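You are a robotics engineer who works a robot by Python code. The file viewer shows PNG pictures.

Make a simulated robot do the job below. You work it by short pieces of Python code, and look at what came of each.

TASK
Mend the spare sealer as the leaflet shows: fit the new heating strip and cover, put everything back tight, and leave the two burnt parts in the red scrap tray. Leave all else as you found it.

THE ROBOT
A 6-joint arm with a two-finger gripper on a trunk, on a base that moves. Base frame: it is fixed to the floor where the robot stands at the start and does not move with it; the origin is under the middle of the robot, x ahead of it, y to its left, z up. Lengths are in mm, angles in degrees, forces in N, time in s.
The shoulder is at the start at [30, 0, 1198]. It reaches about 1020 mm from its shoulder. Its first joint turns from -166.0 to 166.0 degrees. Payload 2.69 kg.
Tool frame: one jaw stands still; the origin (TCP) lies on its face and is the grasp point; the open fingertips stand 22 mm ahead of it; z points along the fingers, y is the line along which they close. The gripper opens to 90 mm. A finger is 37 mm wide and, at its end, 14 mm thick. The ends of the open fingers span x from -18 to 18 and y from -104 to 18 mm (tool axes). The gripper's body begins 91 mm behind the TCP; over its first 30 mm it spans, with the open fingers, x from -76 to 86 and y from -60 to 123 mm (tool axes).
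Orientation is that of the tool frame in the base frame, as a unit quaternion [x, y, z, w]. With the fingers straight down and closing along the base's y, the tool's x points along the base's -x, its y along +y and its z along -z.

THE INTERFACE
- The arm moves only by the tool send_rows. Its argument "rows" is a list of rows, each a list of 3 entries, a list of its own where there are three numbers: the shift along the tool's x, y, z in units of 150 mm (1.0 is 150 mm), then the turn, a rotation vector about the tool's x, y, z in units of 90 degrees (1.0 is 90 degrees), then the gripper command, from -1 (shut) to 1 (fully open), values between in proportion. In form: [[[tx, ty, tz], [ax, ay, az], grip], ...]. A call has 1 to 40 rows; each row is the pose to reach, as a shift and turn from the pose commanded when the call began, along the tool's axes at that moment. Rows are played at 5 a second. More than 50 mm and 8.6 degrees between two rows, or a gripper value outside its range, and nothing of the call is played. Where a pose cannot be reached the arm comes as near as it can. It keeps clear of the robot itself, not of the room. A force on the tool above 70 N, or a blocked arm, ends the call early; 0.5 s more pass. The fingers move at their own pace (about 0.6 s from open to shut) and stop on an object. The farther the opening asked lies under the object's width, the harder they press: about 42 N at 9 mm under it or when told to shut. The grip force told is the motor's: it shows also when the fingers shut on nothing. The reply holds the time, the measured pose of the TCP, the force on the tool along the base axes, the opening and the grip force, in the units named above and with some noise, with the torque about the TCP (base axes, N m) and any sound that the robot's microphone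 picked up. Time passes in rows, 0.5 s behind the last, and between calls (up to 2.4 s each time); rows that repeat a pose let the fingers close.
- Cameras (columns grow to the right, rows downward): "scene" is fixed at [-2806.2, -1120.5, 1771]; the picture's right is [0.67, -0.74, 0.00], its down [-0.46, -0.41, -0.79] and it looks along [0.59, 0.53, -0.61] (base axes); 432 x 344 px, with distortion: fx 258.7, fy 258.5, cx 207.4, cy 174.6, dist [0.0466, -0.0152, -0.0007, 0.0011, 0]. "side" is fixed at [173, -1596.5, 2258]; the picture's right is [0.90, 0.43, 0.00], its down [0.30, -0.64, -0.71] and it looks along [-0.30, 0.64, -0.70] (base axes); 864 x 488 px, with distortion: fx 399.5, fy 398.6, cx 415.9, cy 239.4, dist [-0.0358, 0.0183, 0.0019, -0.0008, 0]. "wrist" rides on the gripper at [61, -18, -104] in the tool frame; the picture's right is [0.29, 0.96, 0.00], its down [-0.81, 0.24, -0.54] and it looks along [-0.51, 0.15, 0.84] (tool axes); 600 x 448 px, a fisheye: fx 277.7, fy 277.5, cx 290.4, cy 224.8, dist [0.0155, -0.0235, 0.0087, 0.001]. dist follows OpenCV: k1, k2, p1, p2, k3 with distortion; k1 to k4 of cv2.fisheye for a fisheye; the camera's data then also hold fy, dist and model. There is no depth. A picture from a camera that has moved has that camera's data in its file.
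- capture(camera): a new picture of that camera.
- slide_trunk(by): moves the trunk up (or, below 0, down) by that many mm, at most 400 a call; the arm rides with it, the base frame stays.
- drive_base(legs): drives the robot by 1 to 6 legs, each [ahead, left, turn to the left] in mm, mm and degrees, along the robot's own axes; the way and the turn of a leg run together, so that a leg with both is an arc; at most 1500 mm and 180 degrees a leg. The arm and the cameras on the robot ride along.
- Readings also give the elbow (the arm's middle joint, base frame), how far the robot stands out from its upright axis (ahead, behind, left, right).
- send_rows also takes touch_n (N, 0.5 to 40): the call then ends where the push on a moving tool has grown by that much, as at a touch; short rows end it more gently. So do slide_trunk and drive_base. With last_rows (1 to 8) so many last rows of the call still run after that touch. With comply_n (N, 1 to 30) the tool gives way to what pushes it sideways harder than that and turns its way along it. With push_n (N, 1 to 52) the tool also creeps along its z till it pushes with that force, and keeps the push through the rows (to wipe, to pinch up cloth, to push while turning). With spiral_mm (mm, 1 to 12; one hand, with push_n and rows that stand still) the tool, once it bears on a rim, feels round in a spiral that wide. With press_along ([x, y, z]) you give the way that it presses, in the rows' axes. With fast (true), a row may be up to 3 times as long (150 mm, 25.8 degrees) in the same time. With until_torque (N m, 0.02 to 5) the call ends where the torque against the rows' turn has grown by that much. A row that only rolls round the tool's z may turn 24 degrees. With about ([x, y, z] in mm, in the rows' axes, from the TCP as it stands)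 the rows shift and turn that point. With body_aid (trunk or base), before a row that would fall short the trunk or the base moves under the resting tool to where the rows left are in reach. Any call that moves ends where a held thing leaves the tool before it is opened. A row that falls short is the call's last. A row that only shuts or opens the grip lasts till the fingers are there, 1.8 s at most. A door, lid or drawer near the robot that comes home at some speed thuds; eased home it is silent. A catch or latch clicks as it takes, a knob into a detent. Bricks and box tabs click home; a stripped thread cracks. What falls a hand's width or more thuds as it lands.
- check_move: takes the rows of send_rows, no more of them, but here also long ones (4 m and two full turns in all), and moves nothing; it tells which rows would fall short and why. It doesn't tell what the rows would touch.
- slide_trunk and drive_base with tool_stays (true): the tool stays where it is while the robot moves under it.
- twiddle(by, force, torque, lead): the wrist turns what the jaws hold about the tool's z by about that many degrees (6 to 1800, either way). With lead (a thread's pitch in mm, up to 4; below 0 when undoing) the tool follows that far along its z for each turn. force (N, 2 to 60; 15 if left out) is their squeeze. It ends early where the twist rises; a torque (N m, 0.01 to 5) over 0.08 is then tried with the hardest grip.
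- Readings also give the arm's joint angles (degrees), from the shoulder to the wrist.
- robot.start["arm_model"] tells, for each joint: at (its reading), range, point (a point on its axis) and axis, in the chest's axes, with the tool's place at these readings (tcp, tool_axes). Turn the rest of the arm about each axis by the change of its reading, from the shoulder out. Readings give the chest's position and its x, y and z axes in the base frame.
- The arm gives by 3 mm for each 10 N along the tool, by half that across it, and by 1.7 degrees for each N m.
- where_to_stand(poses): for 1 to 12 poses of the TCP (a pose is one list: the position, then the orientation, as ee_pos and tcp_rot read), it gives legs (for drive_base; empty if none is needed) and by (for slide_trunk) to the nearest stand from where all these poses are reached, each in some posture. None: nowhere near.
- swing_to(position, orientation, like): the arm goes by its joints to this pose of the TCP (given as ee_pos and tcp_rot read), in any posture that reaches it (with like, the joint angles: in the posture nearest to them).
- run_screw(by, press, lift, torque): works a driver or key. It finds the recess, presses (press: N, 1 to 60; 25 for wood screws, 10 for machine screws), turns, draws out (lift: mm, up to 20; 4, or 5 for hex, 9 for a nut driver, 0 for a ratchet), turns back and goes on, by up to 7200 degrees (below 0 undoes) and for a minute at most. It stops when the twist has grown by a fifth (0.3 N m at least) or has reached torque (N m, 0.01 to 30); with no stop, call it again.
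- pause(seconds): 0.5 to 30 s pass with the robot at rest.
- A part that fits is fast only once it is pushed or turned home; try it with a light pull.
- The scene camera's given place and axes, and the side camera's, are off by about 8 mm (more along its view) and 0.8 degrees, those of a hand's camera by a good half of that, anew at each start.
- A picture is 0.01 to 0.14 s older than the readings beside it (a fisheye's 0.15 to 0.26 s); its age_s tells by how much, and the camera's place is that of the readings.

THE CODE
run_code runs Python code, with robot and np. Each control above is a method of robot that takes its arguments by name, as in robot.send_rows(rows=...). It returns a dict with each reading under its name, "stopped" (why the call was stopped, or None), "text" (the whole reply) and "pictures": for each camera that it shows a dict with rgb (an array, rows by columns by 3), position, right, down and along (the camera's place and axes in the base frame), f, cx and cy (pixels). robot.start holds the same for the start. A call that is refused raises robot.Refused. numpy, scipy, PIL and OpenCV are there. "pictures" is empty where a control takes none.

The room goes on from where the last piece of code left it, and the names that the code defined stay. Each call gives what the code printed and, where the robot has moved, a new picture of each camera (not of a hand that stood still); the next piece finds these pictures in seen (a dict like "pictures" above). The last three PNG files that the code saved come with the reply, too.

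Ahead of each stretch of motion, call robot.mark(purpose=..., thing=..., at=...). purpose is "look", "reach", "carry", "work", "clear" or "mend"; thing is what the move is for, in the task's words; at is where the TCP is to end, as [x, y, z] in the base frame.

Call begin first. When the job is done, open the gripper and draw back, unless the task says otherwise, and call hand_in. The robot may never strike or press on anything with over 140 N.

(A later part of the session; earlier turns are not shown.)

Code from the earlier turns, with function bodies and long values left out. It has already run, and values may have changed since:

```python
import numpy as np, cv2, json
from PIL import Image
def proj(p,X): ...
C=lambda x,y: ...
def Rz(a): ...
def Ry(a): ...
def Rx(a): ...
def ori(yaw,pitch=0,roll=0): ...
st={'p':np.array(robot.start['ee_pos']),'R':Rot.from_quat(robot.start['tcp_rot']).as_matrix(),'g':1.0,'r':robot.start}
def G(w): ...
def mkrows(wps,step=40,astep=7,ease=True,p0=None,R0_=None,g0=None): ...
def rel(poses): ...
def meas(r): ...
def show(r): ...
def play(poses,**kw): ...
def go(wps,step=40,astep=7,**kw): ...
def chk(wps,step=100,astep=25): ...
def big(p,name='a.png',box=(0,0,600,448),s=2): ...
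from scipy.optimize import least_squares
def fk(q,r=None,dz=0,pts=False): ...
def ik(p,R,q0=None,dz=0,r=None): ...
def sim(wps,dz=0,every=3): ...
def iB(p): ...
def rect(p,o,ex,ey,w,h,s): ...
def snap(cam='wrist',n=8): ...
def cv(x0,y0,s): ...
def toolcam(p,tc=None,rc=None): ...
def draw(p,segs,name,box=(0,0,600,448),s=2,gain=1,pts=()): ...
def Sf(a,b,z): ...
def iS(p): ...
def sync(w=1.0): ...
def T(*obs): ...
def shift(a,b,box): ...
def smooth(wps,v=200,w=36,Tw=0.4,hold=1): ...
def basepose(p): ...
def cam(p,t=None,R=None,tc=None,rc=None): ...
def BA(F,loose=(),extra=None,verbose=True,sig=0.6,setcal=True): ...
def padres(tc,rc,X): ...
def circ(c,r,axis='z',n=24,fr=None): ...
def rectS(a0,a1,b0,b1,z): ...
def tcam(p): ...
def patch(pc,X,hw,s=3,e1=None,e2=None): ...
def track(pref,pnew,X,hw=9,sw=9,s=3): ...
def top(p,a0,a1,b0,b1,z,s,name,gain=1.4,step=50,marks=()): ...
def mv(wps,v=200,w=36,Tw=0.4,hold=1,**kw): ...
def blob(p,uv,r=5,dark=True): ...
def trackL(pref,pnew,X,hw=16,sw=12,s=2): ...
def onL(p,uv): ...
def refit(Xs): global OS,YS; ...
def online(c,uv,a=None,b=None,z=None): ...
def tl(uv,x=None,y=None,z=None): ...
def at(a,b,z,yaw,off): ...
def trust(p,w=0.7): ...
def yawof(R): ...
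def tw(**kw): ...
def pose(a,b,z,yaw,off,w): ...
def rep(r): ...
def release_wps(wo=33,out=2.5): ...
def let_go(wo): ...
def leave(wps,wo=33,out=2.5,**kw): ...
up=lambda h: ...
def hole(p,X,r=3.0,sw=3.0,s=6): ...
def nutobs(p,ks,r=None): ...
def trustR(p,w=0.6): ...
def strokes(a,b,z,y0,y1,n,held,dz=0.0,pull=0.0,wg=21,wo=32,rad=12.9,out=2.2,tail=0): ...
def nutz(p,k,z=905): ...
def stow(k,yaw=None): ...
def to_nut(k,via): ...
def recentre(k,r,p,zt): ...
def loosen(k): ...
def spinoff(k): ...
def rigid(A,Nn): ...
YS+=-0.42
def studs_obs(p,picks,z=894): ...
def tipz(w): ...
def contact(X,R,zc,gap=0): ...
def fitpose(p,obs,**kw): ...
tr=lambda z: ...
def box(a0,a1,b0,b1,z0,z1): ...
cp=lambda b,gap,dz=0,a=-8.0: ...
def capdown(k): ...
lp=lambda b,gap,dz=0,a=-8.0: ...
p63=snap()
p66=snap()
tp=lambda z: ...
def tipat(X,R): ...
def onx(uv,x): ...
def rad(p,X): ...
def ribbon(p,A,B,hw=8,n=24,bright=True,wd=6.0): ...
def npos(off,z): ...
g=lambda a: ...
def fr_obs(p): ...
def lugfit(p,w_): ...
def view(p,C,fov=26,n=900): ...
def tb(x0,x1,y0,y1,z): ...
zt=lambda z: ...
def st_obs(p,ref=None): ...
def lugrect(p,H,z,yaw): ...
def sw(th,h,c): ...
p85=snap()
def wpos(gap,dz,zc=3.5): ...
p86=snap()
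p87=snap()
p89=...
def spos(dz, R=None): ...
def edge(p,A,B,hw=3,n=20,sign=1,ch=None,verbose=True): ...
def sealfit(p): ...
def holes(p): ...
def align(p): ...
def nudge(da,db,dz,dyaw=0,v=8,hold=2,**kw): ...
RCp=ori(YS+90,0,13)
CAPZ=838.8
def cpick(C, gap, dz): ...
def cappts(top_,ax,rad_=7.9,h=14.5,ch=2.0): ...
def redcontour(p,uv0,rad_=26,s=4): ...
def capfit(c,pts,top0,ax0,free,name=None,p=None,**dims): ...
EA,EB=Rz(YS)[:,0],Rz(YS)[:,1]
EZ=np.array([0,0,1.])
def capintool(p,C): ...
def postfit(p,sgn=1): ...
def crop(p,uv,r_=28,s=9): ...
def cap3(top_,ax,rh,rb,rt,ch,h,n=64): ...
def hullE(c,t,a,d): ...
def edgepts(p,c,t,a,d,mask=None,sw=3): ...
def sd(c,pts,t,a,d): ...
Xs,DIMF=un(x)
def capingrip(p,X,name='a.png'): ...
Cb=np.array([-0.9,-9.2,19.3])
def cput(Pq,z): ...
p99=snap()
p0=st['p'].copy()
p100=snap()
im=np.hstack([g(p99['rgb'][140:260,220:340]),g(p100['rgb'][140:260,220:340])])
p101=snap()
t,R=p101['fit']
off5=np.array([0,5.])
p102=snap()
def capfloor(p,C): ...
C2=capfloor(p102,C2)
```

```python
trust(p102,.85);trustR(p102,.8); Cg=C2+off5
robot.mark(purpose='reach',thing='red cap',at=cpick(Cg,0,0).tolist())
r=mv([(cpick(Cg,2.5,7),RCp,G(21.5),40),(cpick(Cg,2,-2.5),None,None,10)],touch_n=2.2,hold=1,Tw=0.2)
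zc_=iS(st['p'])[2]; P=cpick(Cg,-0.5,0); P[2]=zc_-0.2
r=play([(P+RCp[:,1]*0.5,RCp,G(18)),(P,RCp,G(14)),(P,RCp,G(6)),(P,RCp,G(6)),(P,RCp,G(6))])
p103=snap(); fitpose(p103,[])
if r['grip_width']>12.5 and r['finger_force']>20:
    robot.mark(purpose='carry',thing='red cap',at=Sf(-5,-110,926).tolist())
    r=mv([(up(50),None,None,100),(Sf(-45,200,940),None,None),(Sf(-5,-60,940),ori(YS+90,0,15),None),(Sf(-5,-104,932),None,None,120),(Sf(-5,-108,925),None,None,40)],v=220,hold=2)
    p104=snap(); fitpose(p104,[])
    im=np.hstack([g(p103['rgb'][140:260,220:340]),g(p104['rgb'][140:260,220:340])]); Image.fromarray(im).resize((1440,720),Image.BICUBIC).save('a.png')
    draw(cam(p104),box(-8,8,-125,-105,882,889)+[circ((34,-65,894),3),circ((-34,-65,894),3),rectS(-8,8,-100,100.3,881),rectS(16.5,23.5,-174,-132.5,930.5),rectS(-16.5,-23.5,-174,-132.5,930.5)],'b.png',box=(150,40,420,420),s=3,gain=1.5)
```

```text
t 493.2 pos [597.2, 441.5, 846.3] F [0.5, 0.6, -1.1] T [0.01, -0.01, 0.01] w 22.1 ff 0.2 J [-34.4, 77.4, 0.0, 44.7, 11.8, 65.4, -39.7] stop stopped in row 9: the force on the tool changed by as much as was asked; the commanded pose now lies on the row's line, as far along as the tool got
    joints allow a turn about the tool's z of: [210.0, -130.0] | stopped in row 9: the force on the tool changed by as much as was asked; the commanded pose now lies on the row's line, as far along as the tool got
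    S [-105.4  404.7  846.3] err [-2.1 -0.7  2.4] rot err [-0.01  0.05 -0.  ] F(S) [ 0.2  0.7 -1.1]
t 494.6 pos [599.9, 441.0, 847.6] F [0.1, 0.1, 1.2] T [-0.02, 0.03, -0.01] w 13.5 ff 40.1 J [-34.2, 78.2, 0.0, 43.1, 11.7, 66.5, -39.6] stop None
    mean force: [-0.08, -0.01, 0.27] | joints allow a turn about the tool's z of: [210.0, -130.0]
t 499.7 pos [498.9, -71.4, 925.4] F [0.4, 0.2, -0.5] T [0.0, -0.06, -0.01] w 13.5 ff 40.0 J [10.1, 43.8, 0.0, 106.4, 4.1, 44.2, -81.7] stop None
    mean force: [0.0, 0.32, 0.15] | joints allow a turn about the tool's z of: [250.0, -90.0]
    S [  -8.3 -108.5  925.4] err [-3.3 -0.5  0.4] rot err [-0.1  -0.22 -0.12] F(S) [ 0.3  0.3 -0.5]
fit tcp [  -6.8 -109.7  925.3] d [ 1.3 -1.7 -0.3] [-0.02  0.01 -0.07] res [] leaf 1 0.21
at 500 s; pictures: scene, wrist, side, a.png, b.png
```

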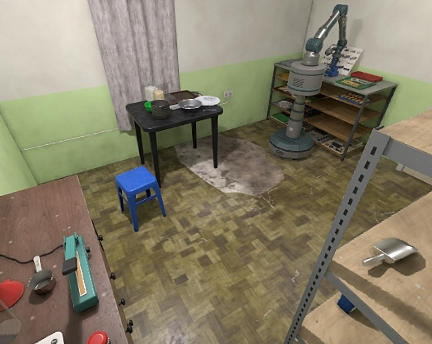

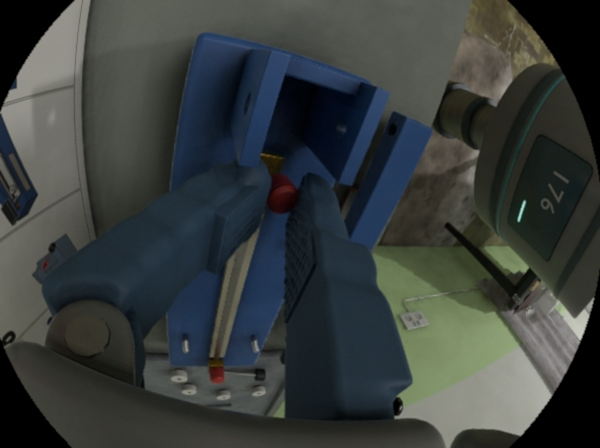

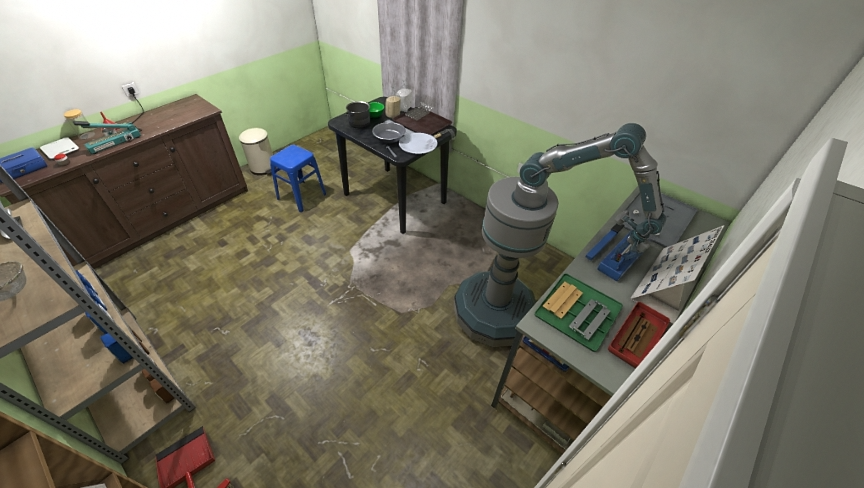

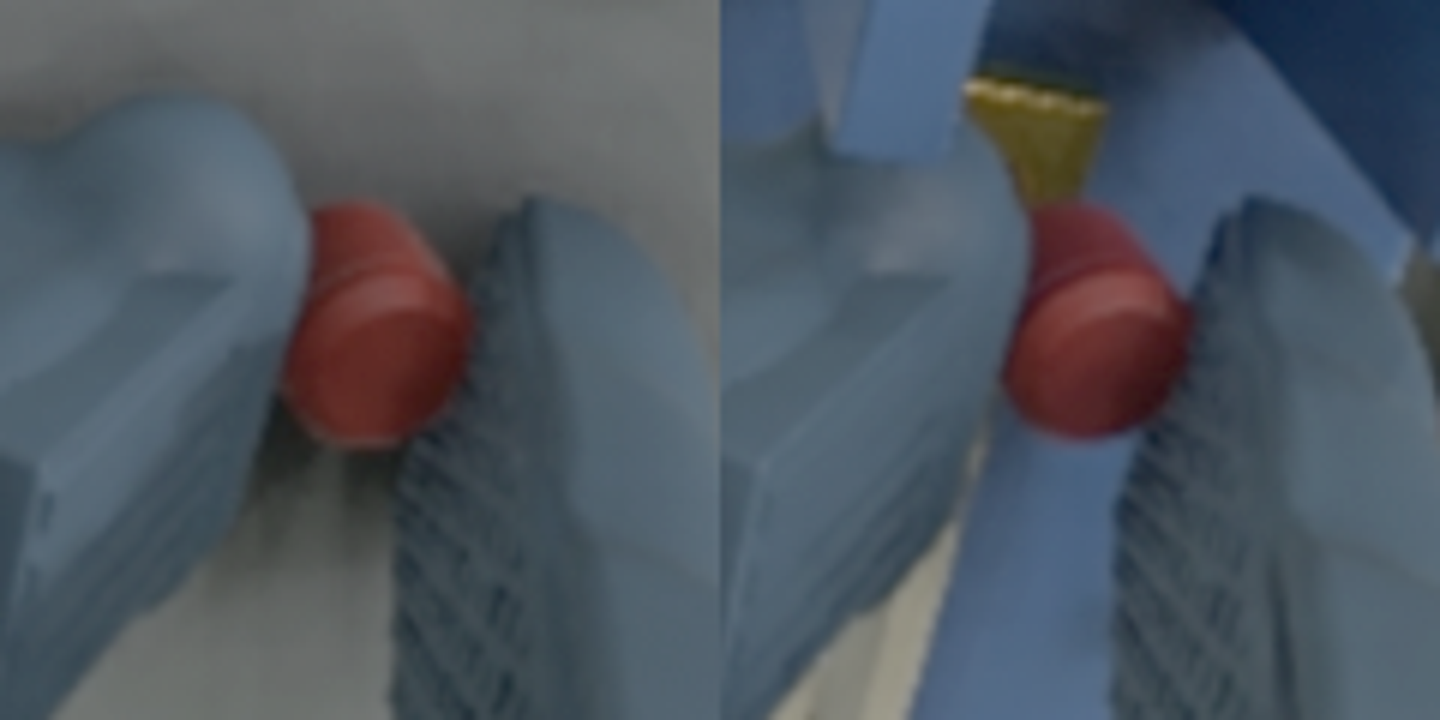

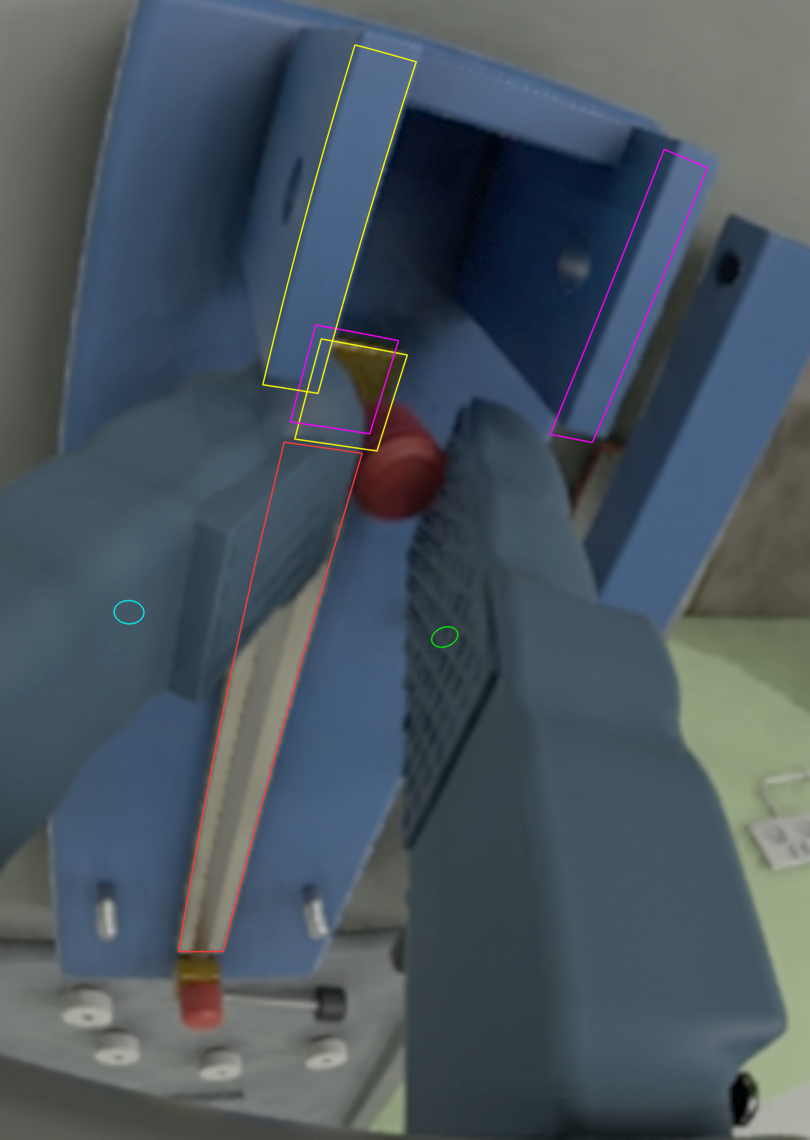

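```python
Ct,Ca=capingrip(p103,Sf(C2[0]-1.5,C2[1],CAPZ)); print(Ct.round(2),Ca.round(3),(Ct-13.2*Ca).round(2))
t,R=p104['fit']; Ct2,Ca2=capingrip(p104,t+R@Ct,'b.png'); print(Ct2.round(2),Ca2.round(3),(Ct2-13.2*Ca2).round(2))
def hingefit(p):
    o=[track(p63,p,X,hw=6,sw=4)[1:] for X in (Sf(20,-133.5,930.5),Sf(20,-173.5,930.5),Sf(-20,-173.5,930.5),Sf(-20,-133.5,930.5))]
    print([(x[0].round(2).tolist(),round(x[1],2)) for x in o])
    e=edge(p,(-8,-123,889),(-8,-116,889),n=5,hw=2,sign=-1,ch=(1,0,-1),verbose=False); e2=edge(p,(-6,-125,889),(0,-125,889),n=5,hw=2.5,sign=1,ch=(1,0,0),verbose=False)
    print('lug near side a',e[0][0].round(2),e[1][0].round(2),'outer end b',e2[0][1].round(2),e2[1][1].round(2))
hingefit(p104)
print('post in p63/p66');
top(p63,-20,20,-135,-95,889,16,'a.png',step=10,gain=1.8,marks=[(0,-115,3)])
top(p66,-20,20,-135,-95,881,16,'c.png',step=10,gain=1.8,marks=[(0,-115,2.3),(0,-115,7)])
```

```text
fit [-1.72  0.77 -7.68 -1.54] res 0.35 53 top [-98.62 401.12 838.8 ] bottom [-96.85 400.77 825.69]
[ 3.97 -4.82  6.98] [-0.03  0.35 -0.93] [ 4.29 -9.51 19.31]
fit [ 0.32 -0.06 -4.12 -1.34] res 0.21 52 top [  -3.66 -113.8   917.35] bottom [  -2.7  -114.1   904.15]
[ 4.03 -5.13  6.89] [-0.02  0.33 -0.94] [ 4.3  -9.43 19.37]
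[([-4.0, 4.0], 0.57), ([0.28, 0.11], 0.97), ([0.41, 0.16], 0.99), ([0.81, -0.06], 0.83)]
lug near side a -7.54 -7.62 outer end b -125.32 -125.3
post in p63/p66
at 500 s; pictures: b.png, a.png, c.png
```

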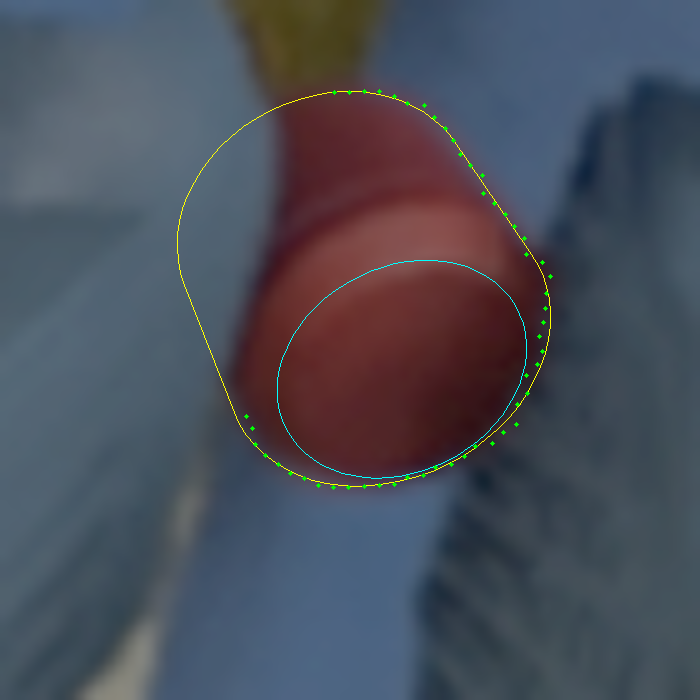

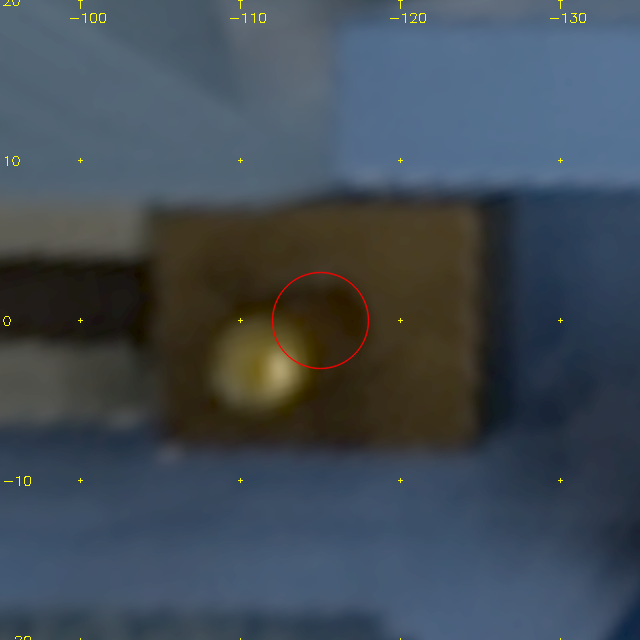

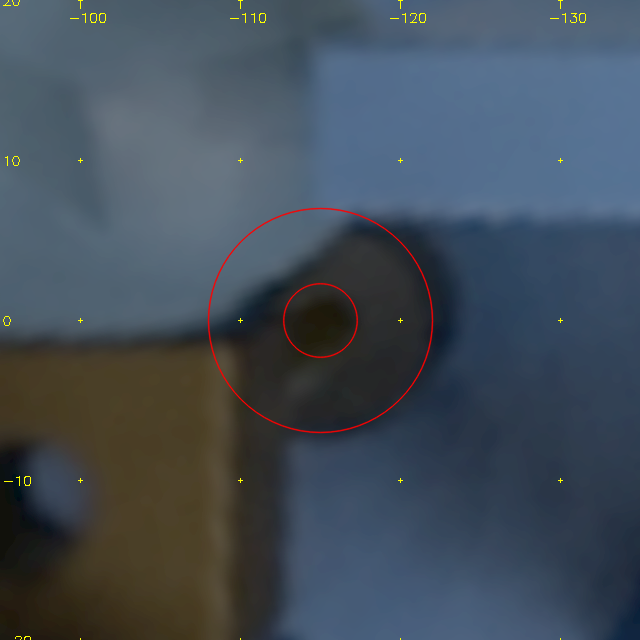

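```python
Cb=np.array([4.3,-9.45,19.35]); RI=ori(YS+90,0,19); PL=np.array([0.3,-115.0])
trust(p104,1.0);trustR(p104,.8)
robot.mark(purpose='carry',thing='red cap',at=cput(PL,890).tolist())
r=mv([(cput(PL,899.5),RI,None,12)],hold=2,Tw=0.2)
p105=snap(); fitpose(p105,[]); hingefit(p105); t,R=p105['fit']; print('bottom',iS(t+R@Cb).round(2))
```

```text
t 500.9 pos [503.0, -73.2, 921.7] F [-1.4, 1.0, 0.1] T [0.03, -0.02, -0.02] w 13.5 ff 40.3 J [10.6, 46.8, 0.0, 101.8, 4.6, 50.4, -82.7] stop None
    mean force: [0.28, -0.42, 0.13] | joints allow a turn about the tool's z of: [250.0, -90.0]
    S [  -3.8 -108.6  921.7] err [-1.5  2.1  0.8] rot err [-0.06  0.54  0.08] F(S) [-1.7  0.4  0.1]
fit tcp [  -2.3 -109.3  921.6] d [ 0.6 -0.2  0.2] [-0.   -0.01 -0.02] res [] leaf 1 0.07
[([0.99, 0.55], 0.91), ([0.75, 0.92], 0.94), ([0.58, 1.0], 0.99), ([0.64, 1.11], 0.76)]
lug near side a -7.12 -7.4 outer end b -124.46 -124.46
bottom [   0.19 -113.62  900.22]
at 501 s; pictures: scene, wrist, side
```

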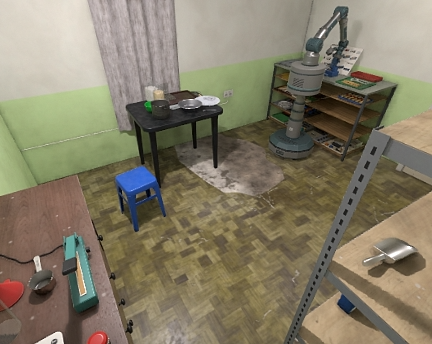

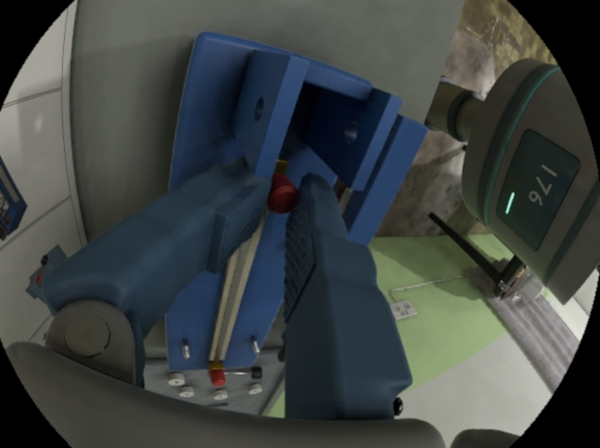

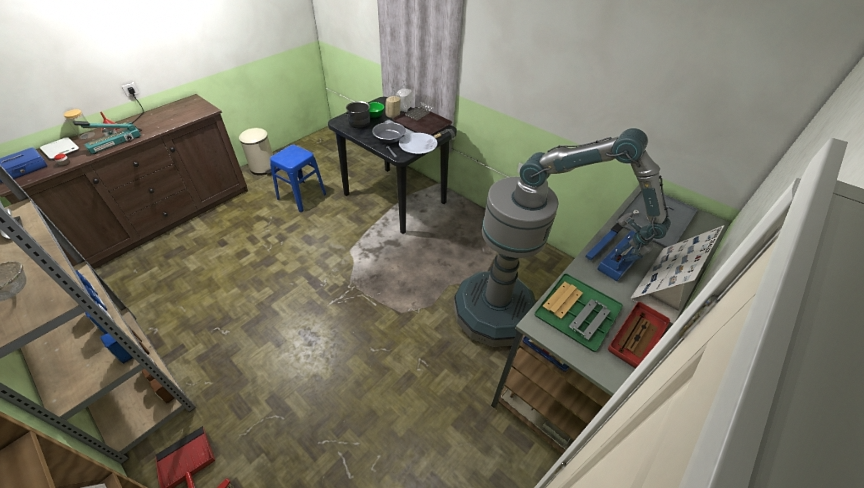

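```python
robot.mark(purpose='work',thing='red cap',at=cput(PL,890).tolist())
p0=st['p'].copy(); d=np.array([0.45,-0.6,0])
r=mv([(p0+Rz(YS)@(d+[0,0,-1.5]),None,None,7),(p0+Rz(YS)@(d+[0,0,-14]),None,None,7)],touch_n=4,hold=2,Tw=0.2)
p106=snap(); fitpose(p106,[]); t,R=p106['fit']; zb=iS(t+R@Cb); print('bottom',zb.round(2))
if zb[2]<893.2:
    r=mv([(up(-7),None,None,7)],touch_n=19,hold=2,Tw=0.2)
    p107=snap(); fitpose(p107,[]); t,R=p107['fit']; print('bottom',iS(t+R@Cb).round(2))
    im=np.hstack([g(p105['rgb'][140:260,220:340]),g(p107['rgb'][140:260,220:340])]); Image.fromarray(im).resize((1440,720),Image.BICUBIC).save('a.png')
```

```text
t 503.2 pos [502.7, -75.5, 913.0] F [-3.3, 1.3, 1.2] T [0.02, 0.1, 0.02] w 13.5 ff 39.5 J [10.8, 47.8, 0.0, 101.4, 4.6, 49.9, -82.9] stop stopped in row 9: the force on the tool changed by as much as was asked; the commanded pose now lies on the row's line, as far along as the tool got
    joints allow a turn about the tool's z of: [250.0, -90.0] | stopped in row 9: the force on the tool changed by as much as was asked; the commanded pose now lies on the row's line, as far along as the tool got
    S [  -3.2 -110.9  913. ] err [-1.4  0.4  6.1] rot err [-0.03  0.38  0.07] F(S) [-3.5 -0.   1.2]
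fit tcp [  -2.9 -111.2  912.9] d [ 0.3 -0.6 -0.4] [-0.01  0.02 -0.03] res [] leaf 1 0.09
bottom [  -0.42 -115.54  891.48]
t 505.0 pos [502.4, -74.4, 912.8] F [-4.8, 2.5, 15.4] T [-0.11, 0.18, -0.02] w 13.5 ff 39.2 J [10.7, 48.0, 0.0, 101.3, 4.5, 49.6, -82.6] stop None
    mean force: [-5.67, 1.85, 15.11] | joints allow a turn about the tool's z of: [250.0, -90.0] | heard: snap
    S [  -3.9 -110.   912.8] err [-2.   1.3  6.8] rot err [-0.11  0.3  -0.01] F(S) [-5.4  0.6 15.4]
fit tcp [  -3.4 -111.1  911.9] d [ 0.5 -0.9 -0.6] [-0.01  0.03 -0.04] res [] leaf 1 0.12
bottom [  -0.88 -115.47  890.51]
at 505 s; pictures: scene, wrist, side, a.png
```

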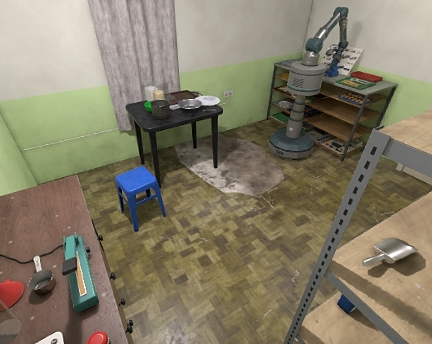

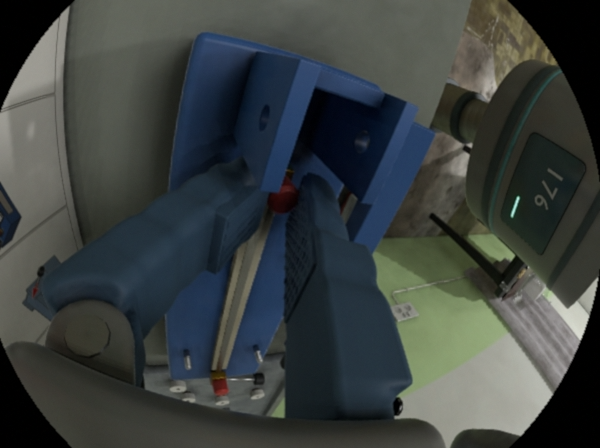

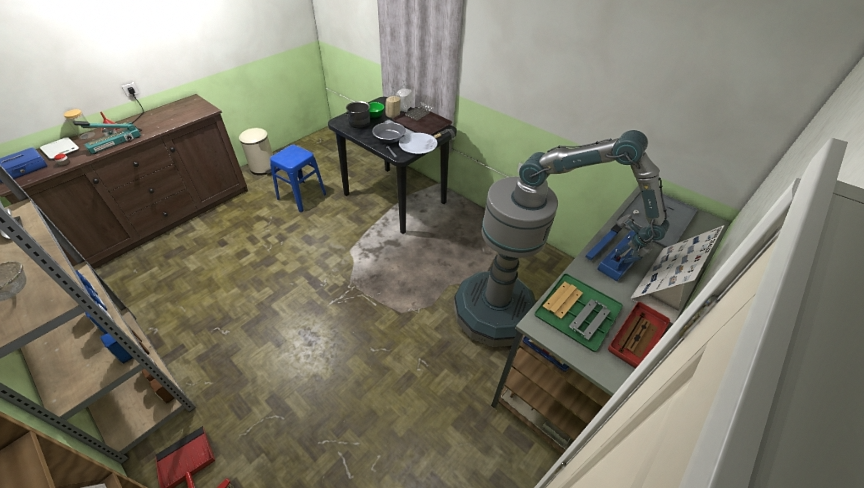

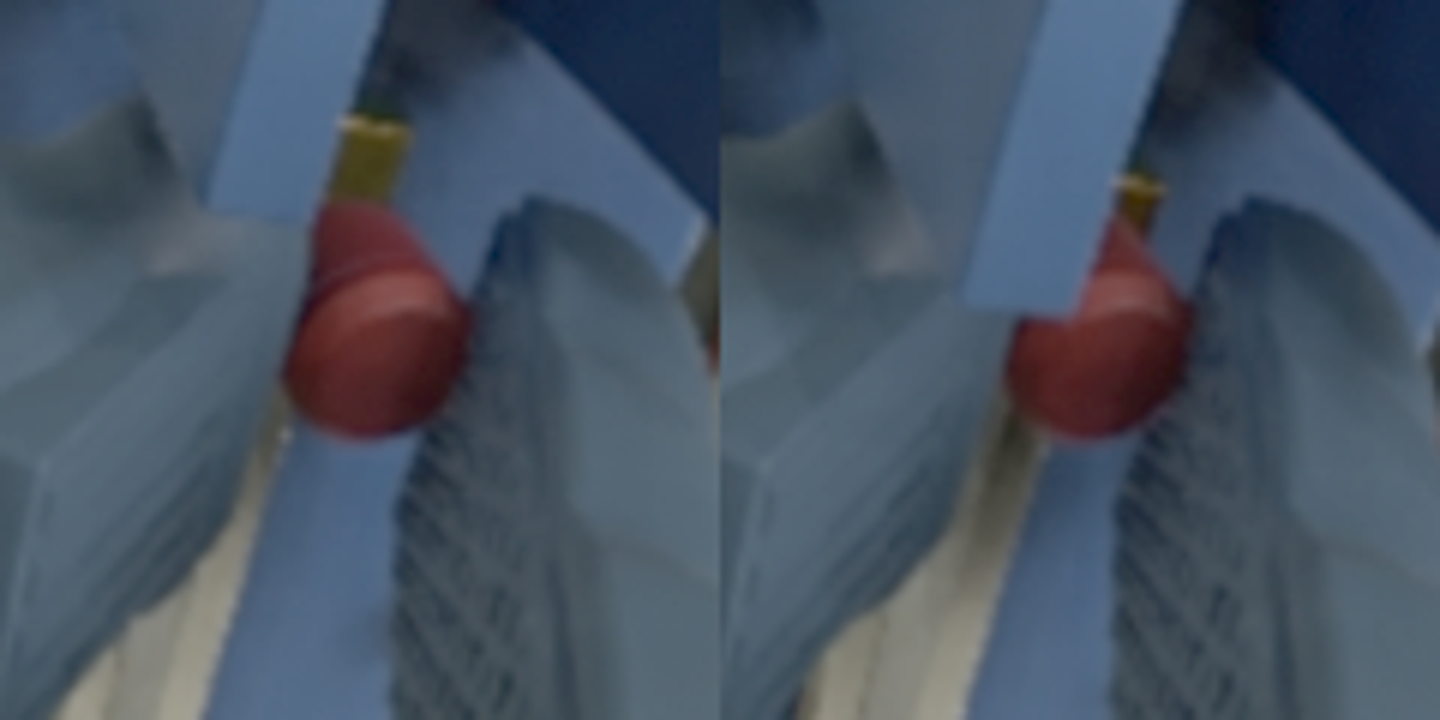

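```python
robot.mark(purpose='work',thing='red cap',at=up(6.9).tolist())
r=mv([(up(6.9)-0.4*EA,None,None,14)],hold=3,Tw=0.2)
p108=snap(); fitpose(p108,[]); t,R=p108['fit']; print('bottom',iS(t+R@Cb).round(2))
for p in (p86,p87,p89):
    print([ (np.array(q)+hole(p,Sf(*q,840.7),r=4,sw=6)[1]).round(1) for q in [(102,-401)]], end=' ')
print(online(cam(p86),blob(p86,(134,0),3),z=840.7), online(cam(p85),blob(p85,(58,225),3),z=836))
ps=snap('side'); Image.fromarray(g(ps['rgb'][260:370,520:630])).resize((990,990),Image.BICUBIC).save('a.png')
```

```text
t 506.5 pos [502.5, -74.4, 913.0] F [-2.8, 1.9, -1.0] T [0.0, 0.1, -0.03] w 13.5 ff 39.8 J [10.8, 47.7, 0.0, 101.8, 4.7, 49.3, -82.9] stop None
    mean force: [-2.33, 1.23, -1.7] | joints allow a turn about the tool's z of: [250.0, -90.0]
    S [  -3.8 -109.9  913. ] err [-1.5  1.4  0.1] rot err [-0.    0.22  0.07] F(S) [-3.3  0.7 -1. ]
fit tcp [  -3.3 -111.1  912.1] d [ 0.5 -0.9 -0.6] [-0.01  0.03 -0.04] res [] leaf 1 0.13
bottom [  -0.73 -115.42  890.68]
[array([ 101.1, -398.5])] [array([ 100.7, -398.2])] [array([ 101. , -399.5])] [  35.7 -399.6  840.7] [ -34.6 -394.7  836. ]
at 507 s; pictures: scene, wrist, side, a.png
```

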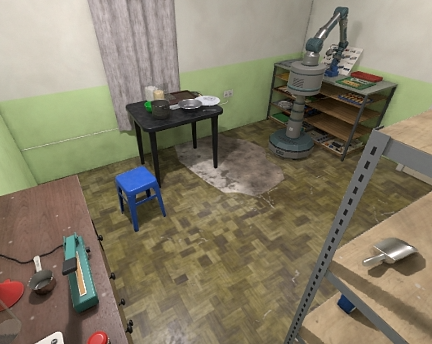

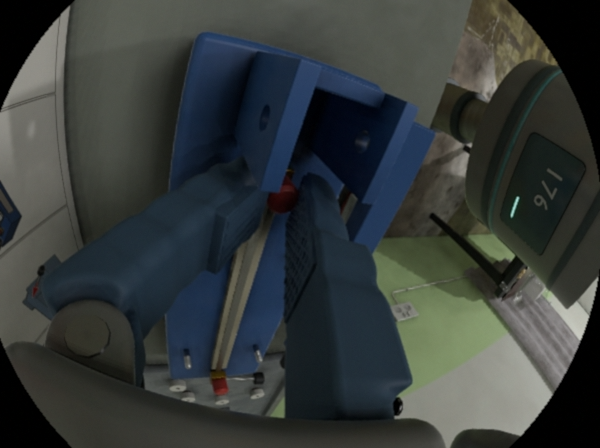

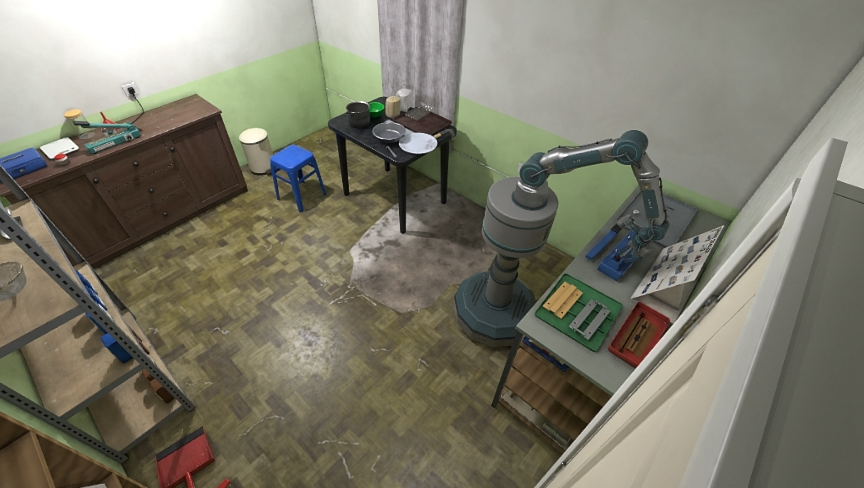

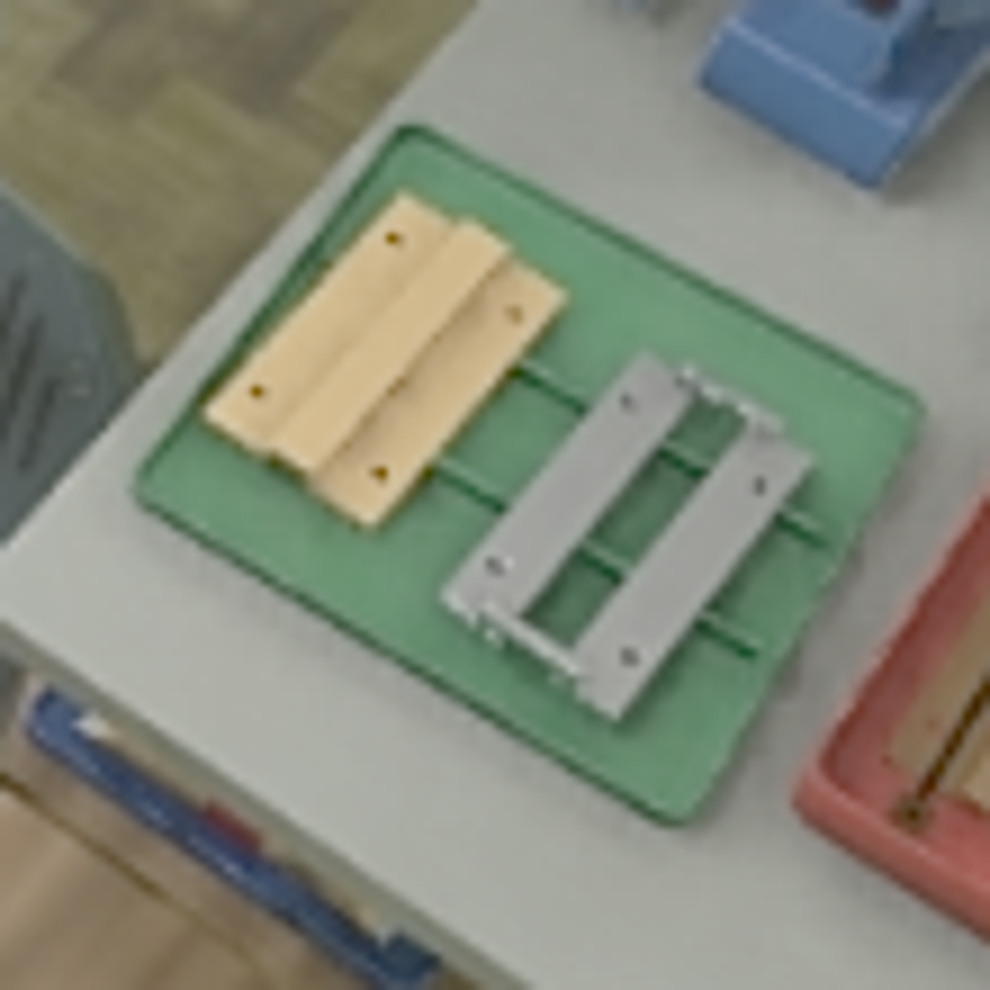

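```python
st['p']=p108['fit'][0]+[0,0,0.3]
CV=np.array([-64.2,-457.6]); YC=2.6; ZR=844.0
def cvpos(gap,dz):
    R=ori(YS+90+YC,0,11.5); u=np.array([np.cos(np.radians(YC)),np.sin(np.radians(YC))]); q=CV-12.5*u
    return contact(Sf(q[0],q[1],ZR+dz),R,13.3,gap),R
robot.mark(purpose='reach',thing='new cover',at=cvpos(2,0)[0].tolist())
r=leave([(up(30)+2*EB,None,None,90),(up(58)+2*EB,None,None,140),(Sf(-40,-260,975),cvpos(0,0)[1],G(34)),(cvpos(4,45)[0],None,None),(cvpos(4,22)[0],None,None,80)],wo=22,out=2,v=220,hold=2)
p109=snap(); fitpose(p109,[])
def coverholes(p,C,Y,z=836,which=((1,-1),(-1,-1),(1,1),(-1,1)),sw=5,r_=3.7):
    Rr=Rz(Y)[:2,:2]; A=[];N=[]
    for sa,sb in which:
        n=np.array([34.*sa,65.*sb]); q=C+Rr@n; uv,off,sc=hole(p,Sf(q[0],q[1],z),r=r_,sw=sw); print(n,(q+off).round(2),round(sc,2),uv.round(0))
        if sc>0.45: A.append(q+off);N.append(n)
    if len(A)>=2:
        t,th,res=rigid(A,N); print('centre',t.round(2),'yaw',round(th,2),res.tolist()); return t,th
res=coverholes(p109,CV,YC)
top(p109,-140,10,-570,-340,836,4.5,'a.png',step=20,gain=1.2)
```

```text
t 510.9 pos [305.2, -371.3, 881.7] F [0.7, 0.6, -0.5] T [0.03, 0.01, 0.04] w 33.5 ff 0.0 J [50.3, 46.6, 0.0, 111.4, -11.6, 32.2, -111.2] stop None
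    mean force: [-0.02, -0.59, 0.16] | joints allow a turn about the tool's z of: [280.0, -60.0]
    S [ -78.2 -458.6  881.7] err [-0.3 -0.3  1.9] rot err [-0.11  0.16  0.31]
[ 34. -65.] [ -28.49 -522.49] 0.88 [225.  42.]
[-34. -65.] [ -96.72 -525.48] 0.86 [350.  80.]
[34. 65.] [ -33.68 -386.02] 0.36 [184. 256.]
[-34.  65.] [-101.91 -394.91] 0.67 [280. 261.]
centre [ -65.26 -458.85] yaw 2.32 [[0.2, -0.1], [-0.1, -0.3], [-0.1, 0.4]]
at 511 s; pictures: scene, wrist, side, a.png
```

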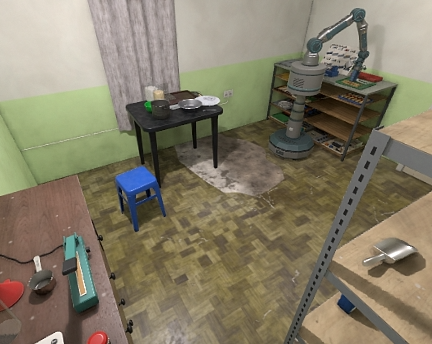

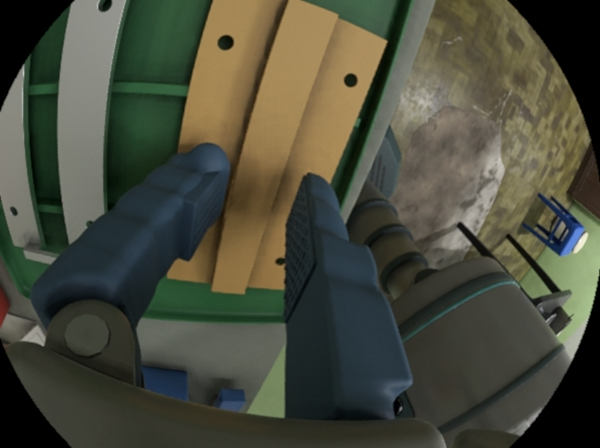

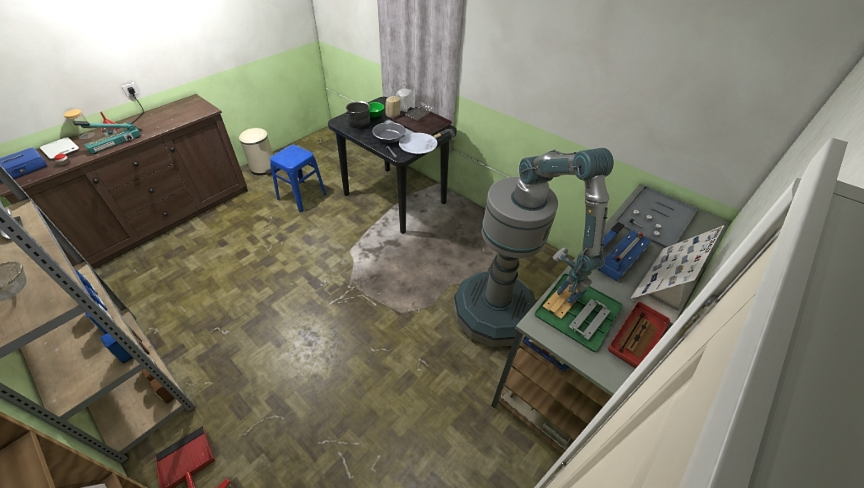

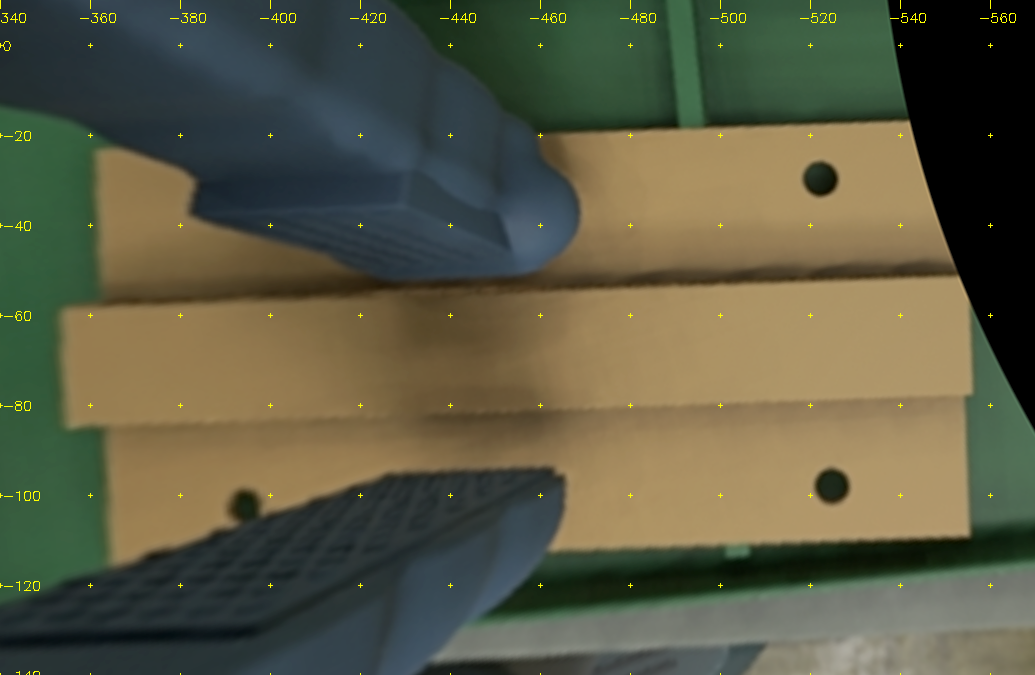

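```python
trust(p109,.85);trustR(p109,.8); CV=np.array([-65.3,-458.85]); YC=2.25; RV=cvpos(0,0)[1]
robot.mark(purpose='reach',thing='new cover',at=cvpos(0,0)[0].tolist())
r=mv([(cvpos(2.5,7)[0],RV,G(29),40),(cvpos(1.5,-2.5)[0],None,None,10)],touch_n=2.2,hold=1,Tw=0.2)
zc_=iS(st['p'])[2]; P=cvpos(0,0)[0]; P[2]=zc_-2.0
r=play([(P+RV[:,1]*0.5+[0,0,0.6],RV,G(29)),(P,RV,G(25.5)),(P,RV,G(25.5)),(P,RV,G(19.5)),(P,RV,G(19.5)),(P,RV,G(19.5))])
p110=snap(); fitpose(p110,[]); res=coverholes(p110,CV,YC,which=((1,-1),(-1,-1)))
if r['grip_width']>21.5 and r['finger_force']>8:
    robot.mark(purpose='carry',thing='new cover',at=up(30).tolist())
    r=mv([(up(30),None,None,50)],hold=2,Tw=0.3)
    p111=snap(); fitpose(p111,[])
    im=np.hstack([g(p110['rgb'][0:340,130:430]),g(p111['rgb'][0:340,130:430])]); Image.fromarray(im).resize((1500,850),Image.BICUBIC).save('a.png')
```

```text
t 512.8 pos [304.3, -372.8, 861.3] F [0.4, -0.2, 0.2] T [-0.01, -0.01, 0.02] w 29.3 ff 0.1 J [50.6, 49.3, 0.0, 110.2, -11.1, 31.0, -111.3] stop stopped in row 6: the force on the tool changed by as much as was asked; the commanded pose now lies on the row's line, as far along as the tool got
    joints allow a turn about the tool's z of: [280.0, -60.0] | stopped in row 6: the force on the tool changed by as much as was asked; the commanded pose now lies on the row's line, as far along as the tool got
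    S [ -78.5 -460.3  861.3] err [-1.9 -1.   6.5] rot err [0.43 0.04 0.03] F(S) [ 0.4 -0.   0.2]
t 514.4 pos [307.0, -372.6, 858.5] F [-0.4, 0.4, 0.8] T [0.02, 0.09, -0.02] w 23.5 ff 17.5 J [50.4, 49.5, 0.0, 110.1, -11.4, 30.7, -110.8] stop None
    mean force: [0.18, 0.49, 1.39] | joints allow a turn about the tool's z of: [280.0, -60.0]
[ 34. -65.] [ -30.17 -523.87] 0.89 [233.  43.]
[-34. -65.] [ -98.02 -526.53] 0.87 [375.  88.]
centre [ -66.65 -460.25] yaw 2.25 [[-0.0, -0.0], [0.0, 0.0]]
t 515.9 pos [306.5, -371.8, 888.3] F [-0.4, 0.7, -0.6] T [0.02, 0.0, -0.01] w 23.5 ff 17.3 J [50.6, 45.8, 0.0, 111.1, -10.5, 33.2, -112.0] stop None
    mean force: [0.2, -0.14, -0.13] | joints allow a turn about the tool's z of: [280.0, -60.0]
    S [ -76.8 -458.6  888.3] err [-1.7  0.7 -1.1] rot err [ 0.3  -0.16 -0.02] F(S) [-0.6  0.5 -0.6]
at 516 s; pictures: scene, wrist, side, a.png
```

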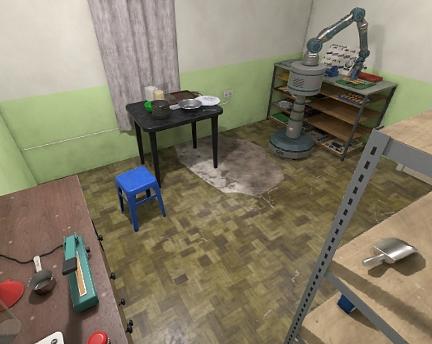

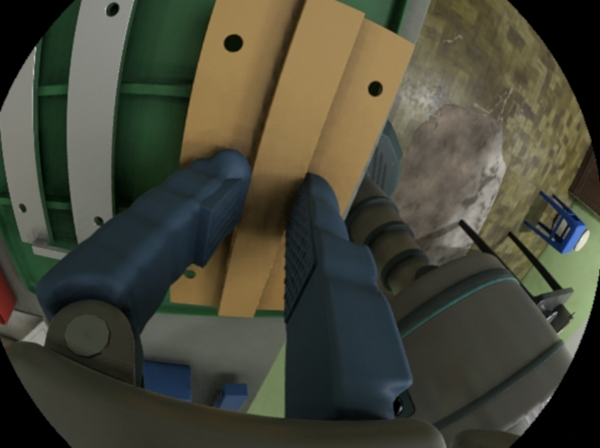

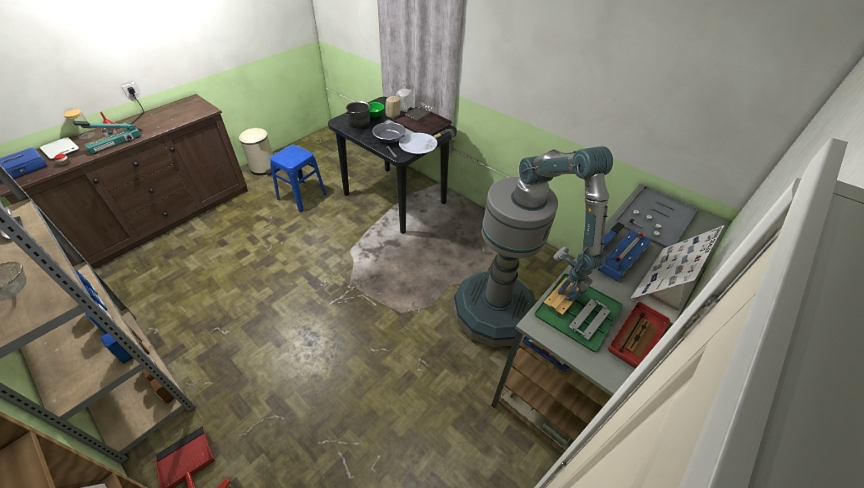

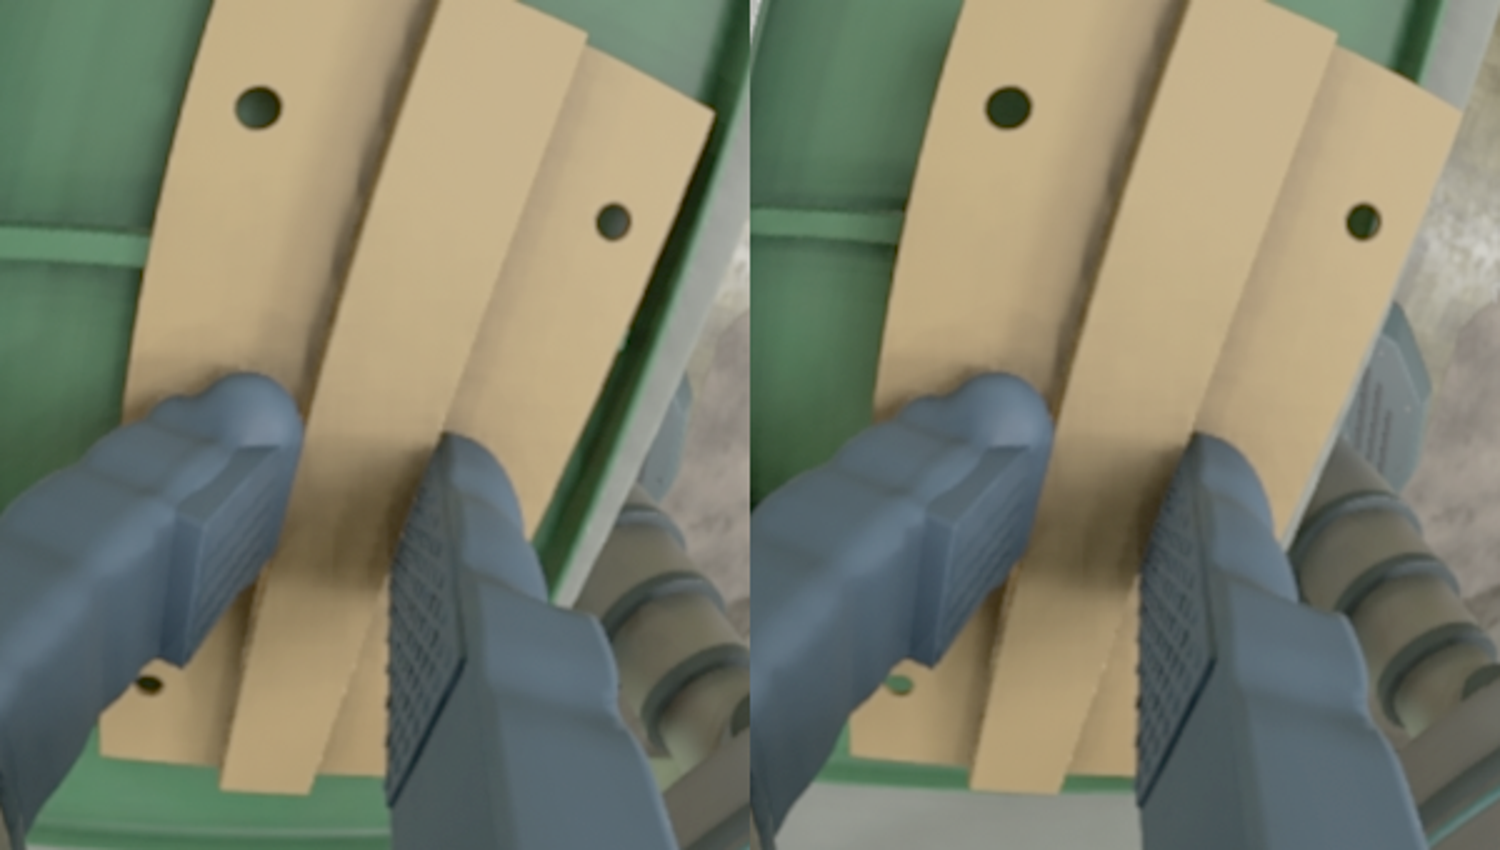

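```python
Cc,Yc=coverholes(p110,np.array([-66.65,-460.25]),2.25,which=((1,-1),(-1,-1),(1,1)),sw=3)
t,R=p110['fit']; Rcov=R.T@Rz(YS+Yc); Tcov=R.T@(Sf(Cc[0],Cc[1],836)-t)   # cover frame in the tool frame (flange top)
HT={k:Tcov+Rcov@np.array([34.*k[0],65.*k[1],0]) for k in ((1,-1),(-1,-1),(1,1),(-1,1))}
RP=Rz(YS)@Rcov.T
def covput(z,da=0,db=0): return Sf(da,db,z)-RP@Tcov
print(iS(covput(877)),yawof(RP))
robot.mark(purpose='carry',thing='new cover',at=covput(877).tolist())
trust(p111,.6)
r=mv([(Sf(-72,-440,950),None,None,130),(Sf(-45,-300,985),RP,None),(covput(962,-4,-20),None,None),(covput(930),None,None,130),(covput(900.5),None,None,60)],v=220,hold=2)
p112=snap(); fitpose(p112,[])
t,R=p112['fit']; print({k:iS(t+R@v).round(1).tolist() for k,v in HT.items()})
def holeview(p,keys,name,hw=8):
    t,R=p['fit']; ims=[]
    for k in keys:
        X=t+R@HT[k]; u=proj(cam(p),X); b=(int(u[0])-20,int(u[1])-20); im=cv2.resize(g(p['rgb'][max(b[1],0):b[1]+40,b[0]:b[0]+40]),(600,600),interpolation=cv2.INTER_CUBIC)
        for cc,col in [(circ((34*k[0],65*k[1],894),3),(255,0,0)),(circ(iS(X),3.8),(0,255,255))]:
            cv2.polylines(im,[np.int32((proj(cam(p),np.array(cc))-b+.5)*15)],True,col,1)
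        ims.append(im)
    Image.fromarray(np.hstack(ims)).save(name)
holeview(p112,[(1,-1),(-1,-1),(1,1)],'a.png')
```

```text
[ 34. -65.] [ -30.12 -523.87] 0.89 [233.  43.]
[-34. -65.] [ -98.07 -526.53] 0.87 [375.  88.]
[34. 65.] [ -35.13 -393.57] 0.73 [189. 274.]
centre [ -66.62 -460.12] yaw 2.25 [[-0.0, -0.1], [-0.0, -0.1], [0.1, 0.3]]
[ -8.34   0.82 899.33] 90.04509357619992
t 520.3 pos [541.4, 31.1, 924.6] F [-0.4, 0.4, -0.3] T [-0.02, -0.03, 0.01] w 23.5 ff 17.1 J [-1.3, 45.4, 0.0, 102.2, 6.9, 42.7, -72.6] stop None
    mean force: [-0.33, 0.14, -0.02] | joints allow a turn about the tool's z of: [240.0, -100.0]
    S [ -6.4   2.5 924.6] err [1.9 1.7 1.8] rot err [ 0.04 -0.08 -0.  ] F(S) [-0.5  0.2 -0.3]
fit tcp [ -5.5   1.8 924. ] d [ 0.1 -0.6 -0.1] [-0.01  0.01 -0.02] res [] leaf 1 0.05
{(1, -1): [36.8, -64.1, 901.6], (-1, -1): [-31.2, -64.0, 901.5], (1, 1): [37.0, 65.9, 901.8], (-1, 1): [-31.0, 66.0, 901.7]}
at 520 s; pictures: scene, wrist, side, a.png
```

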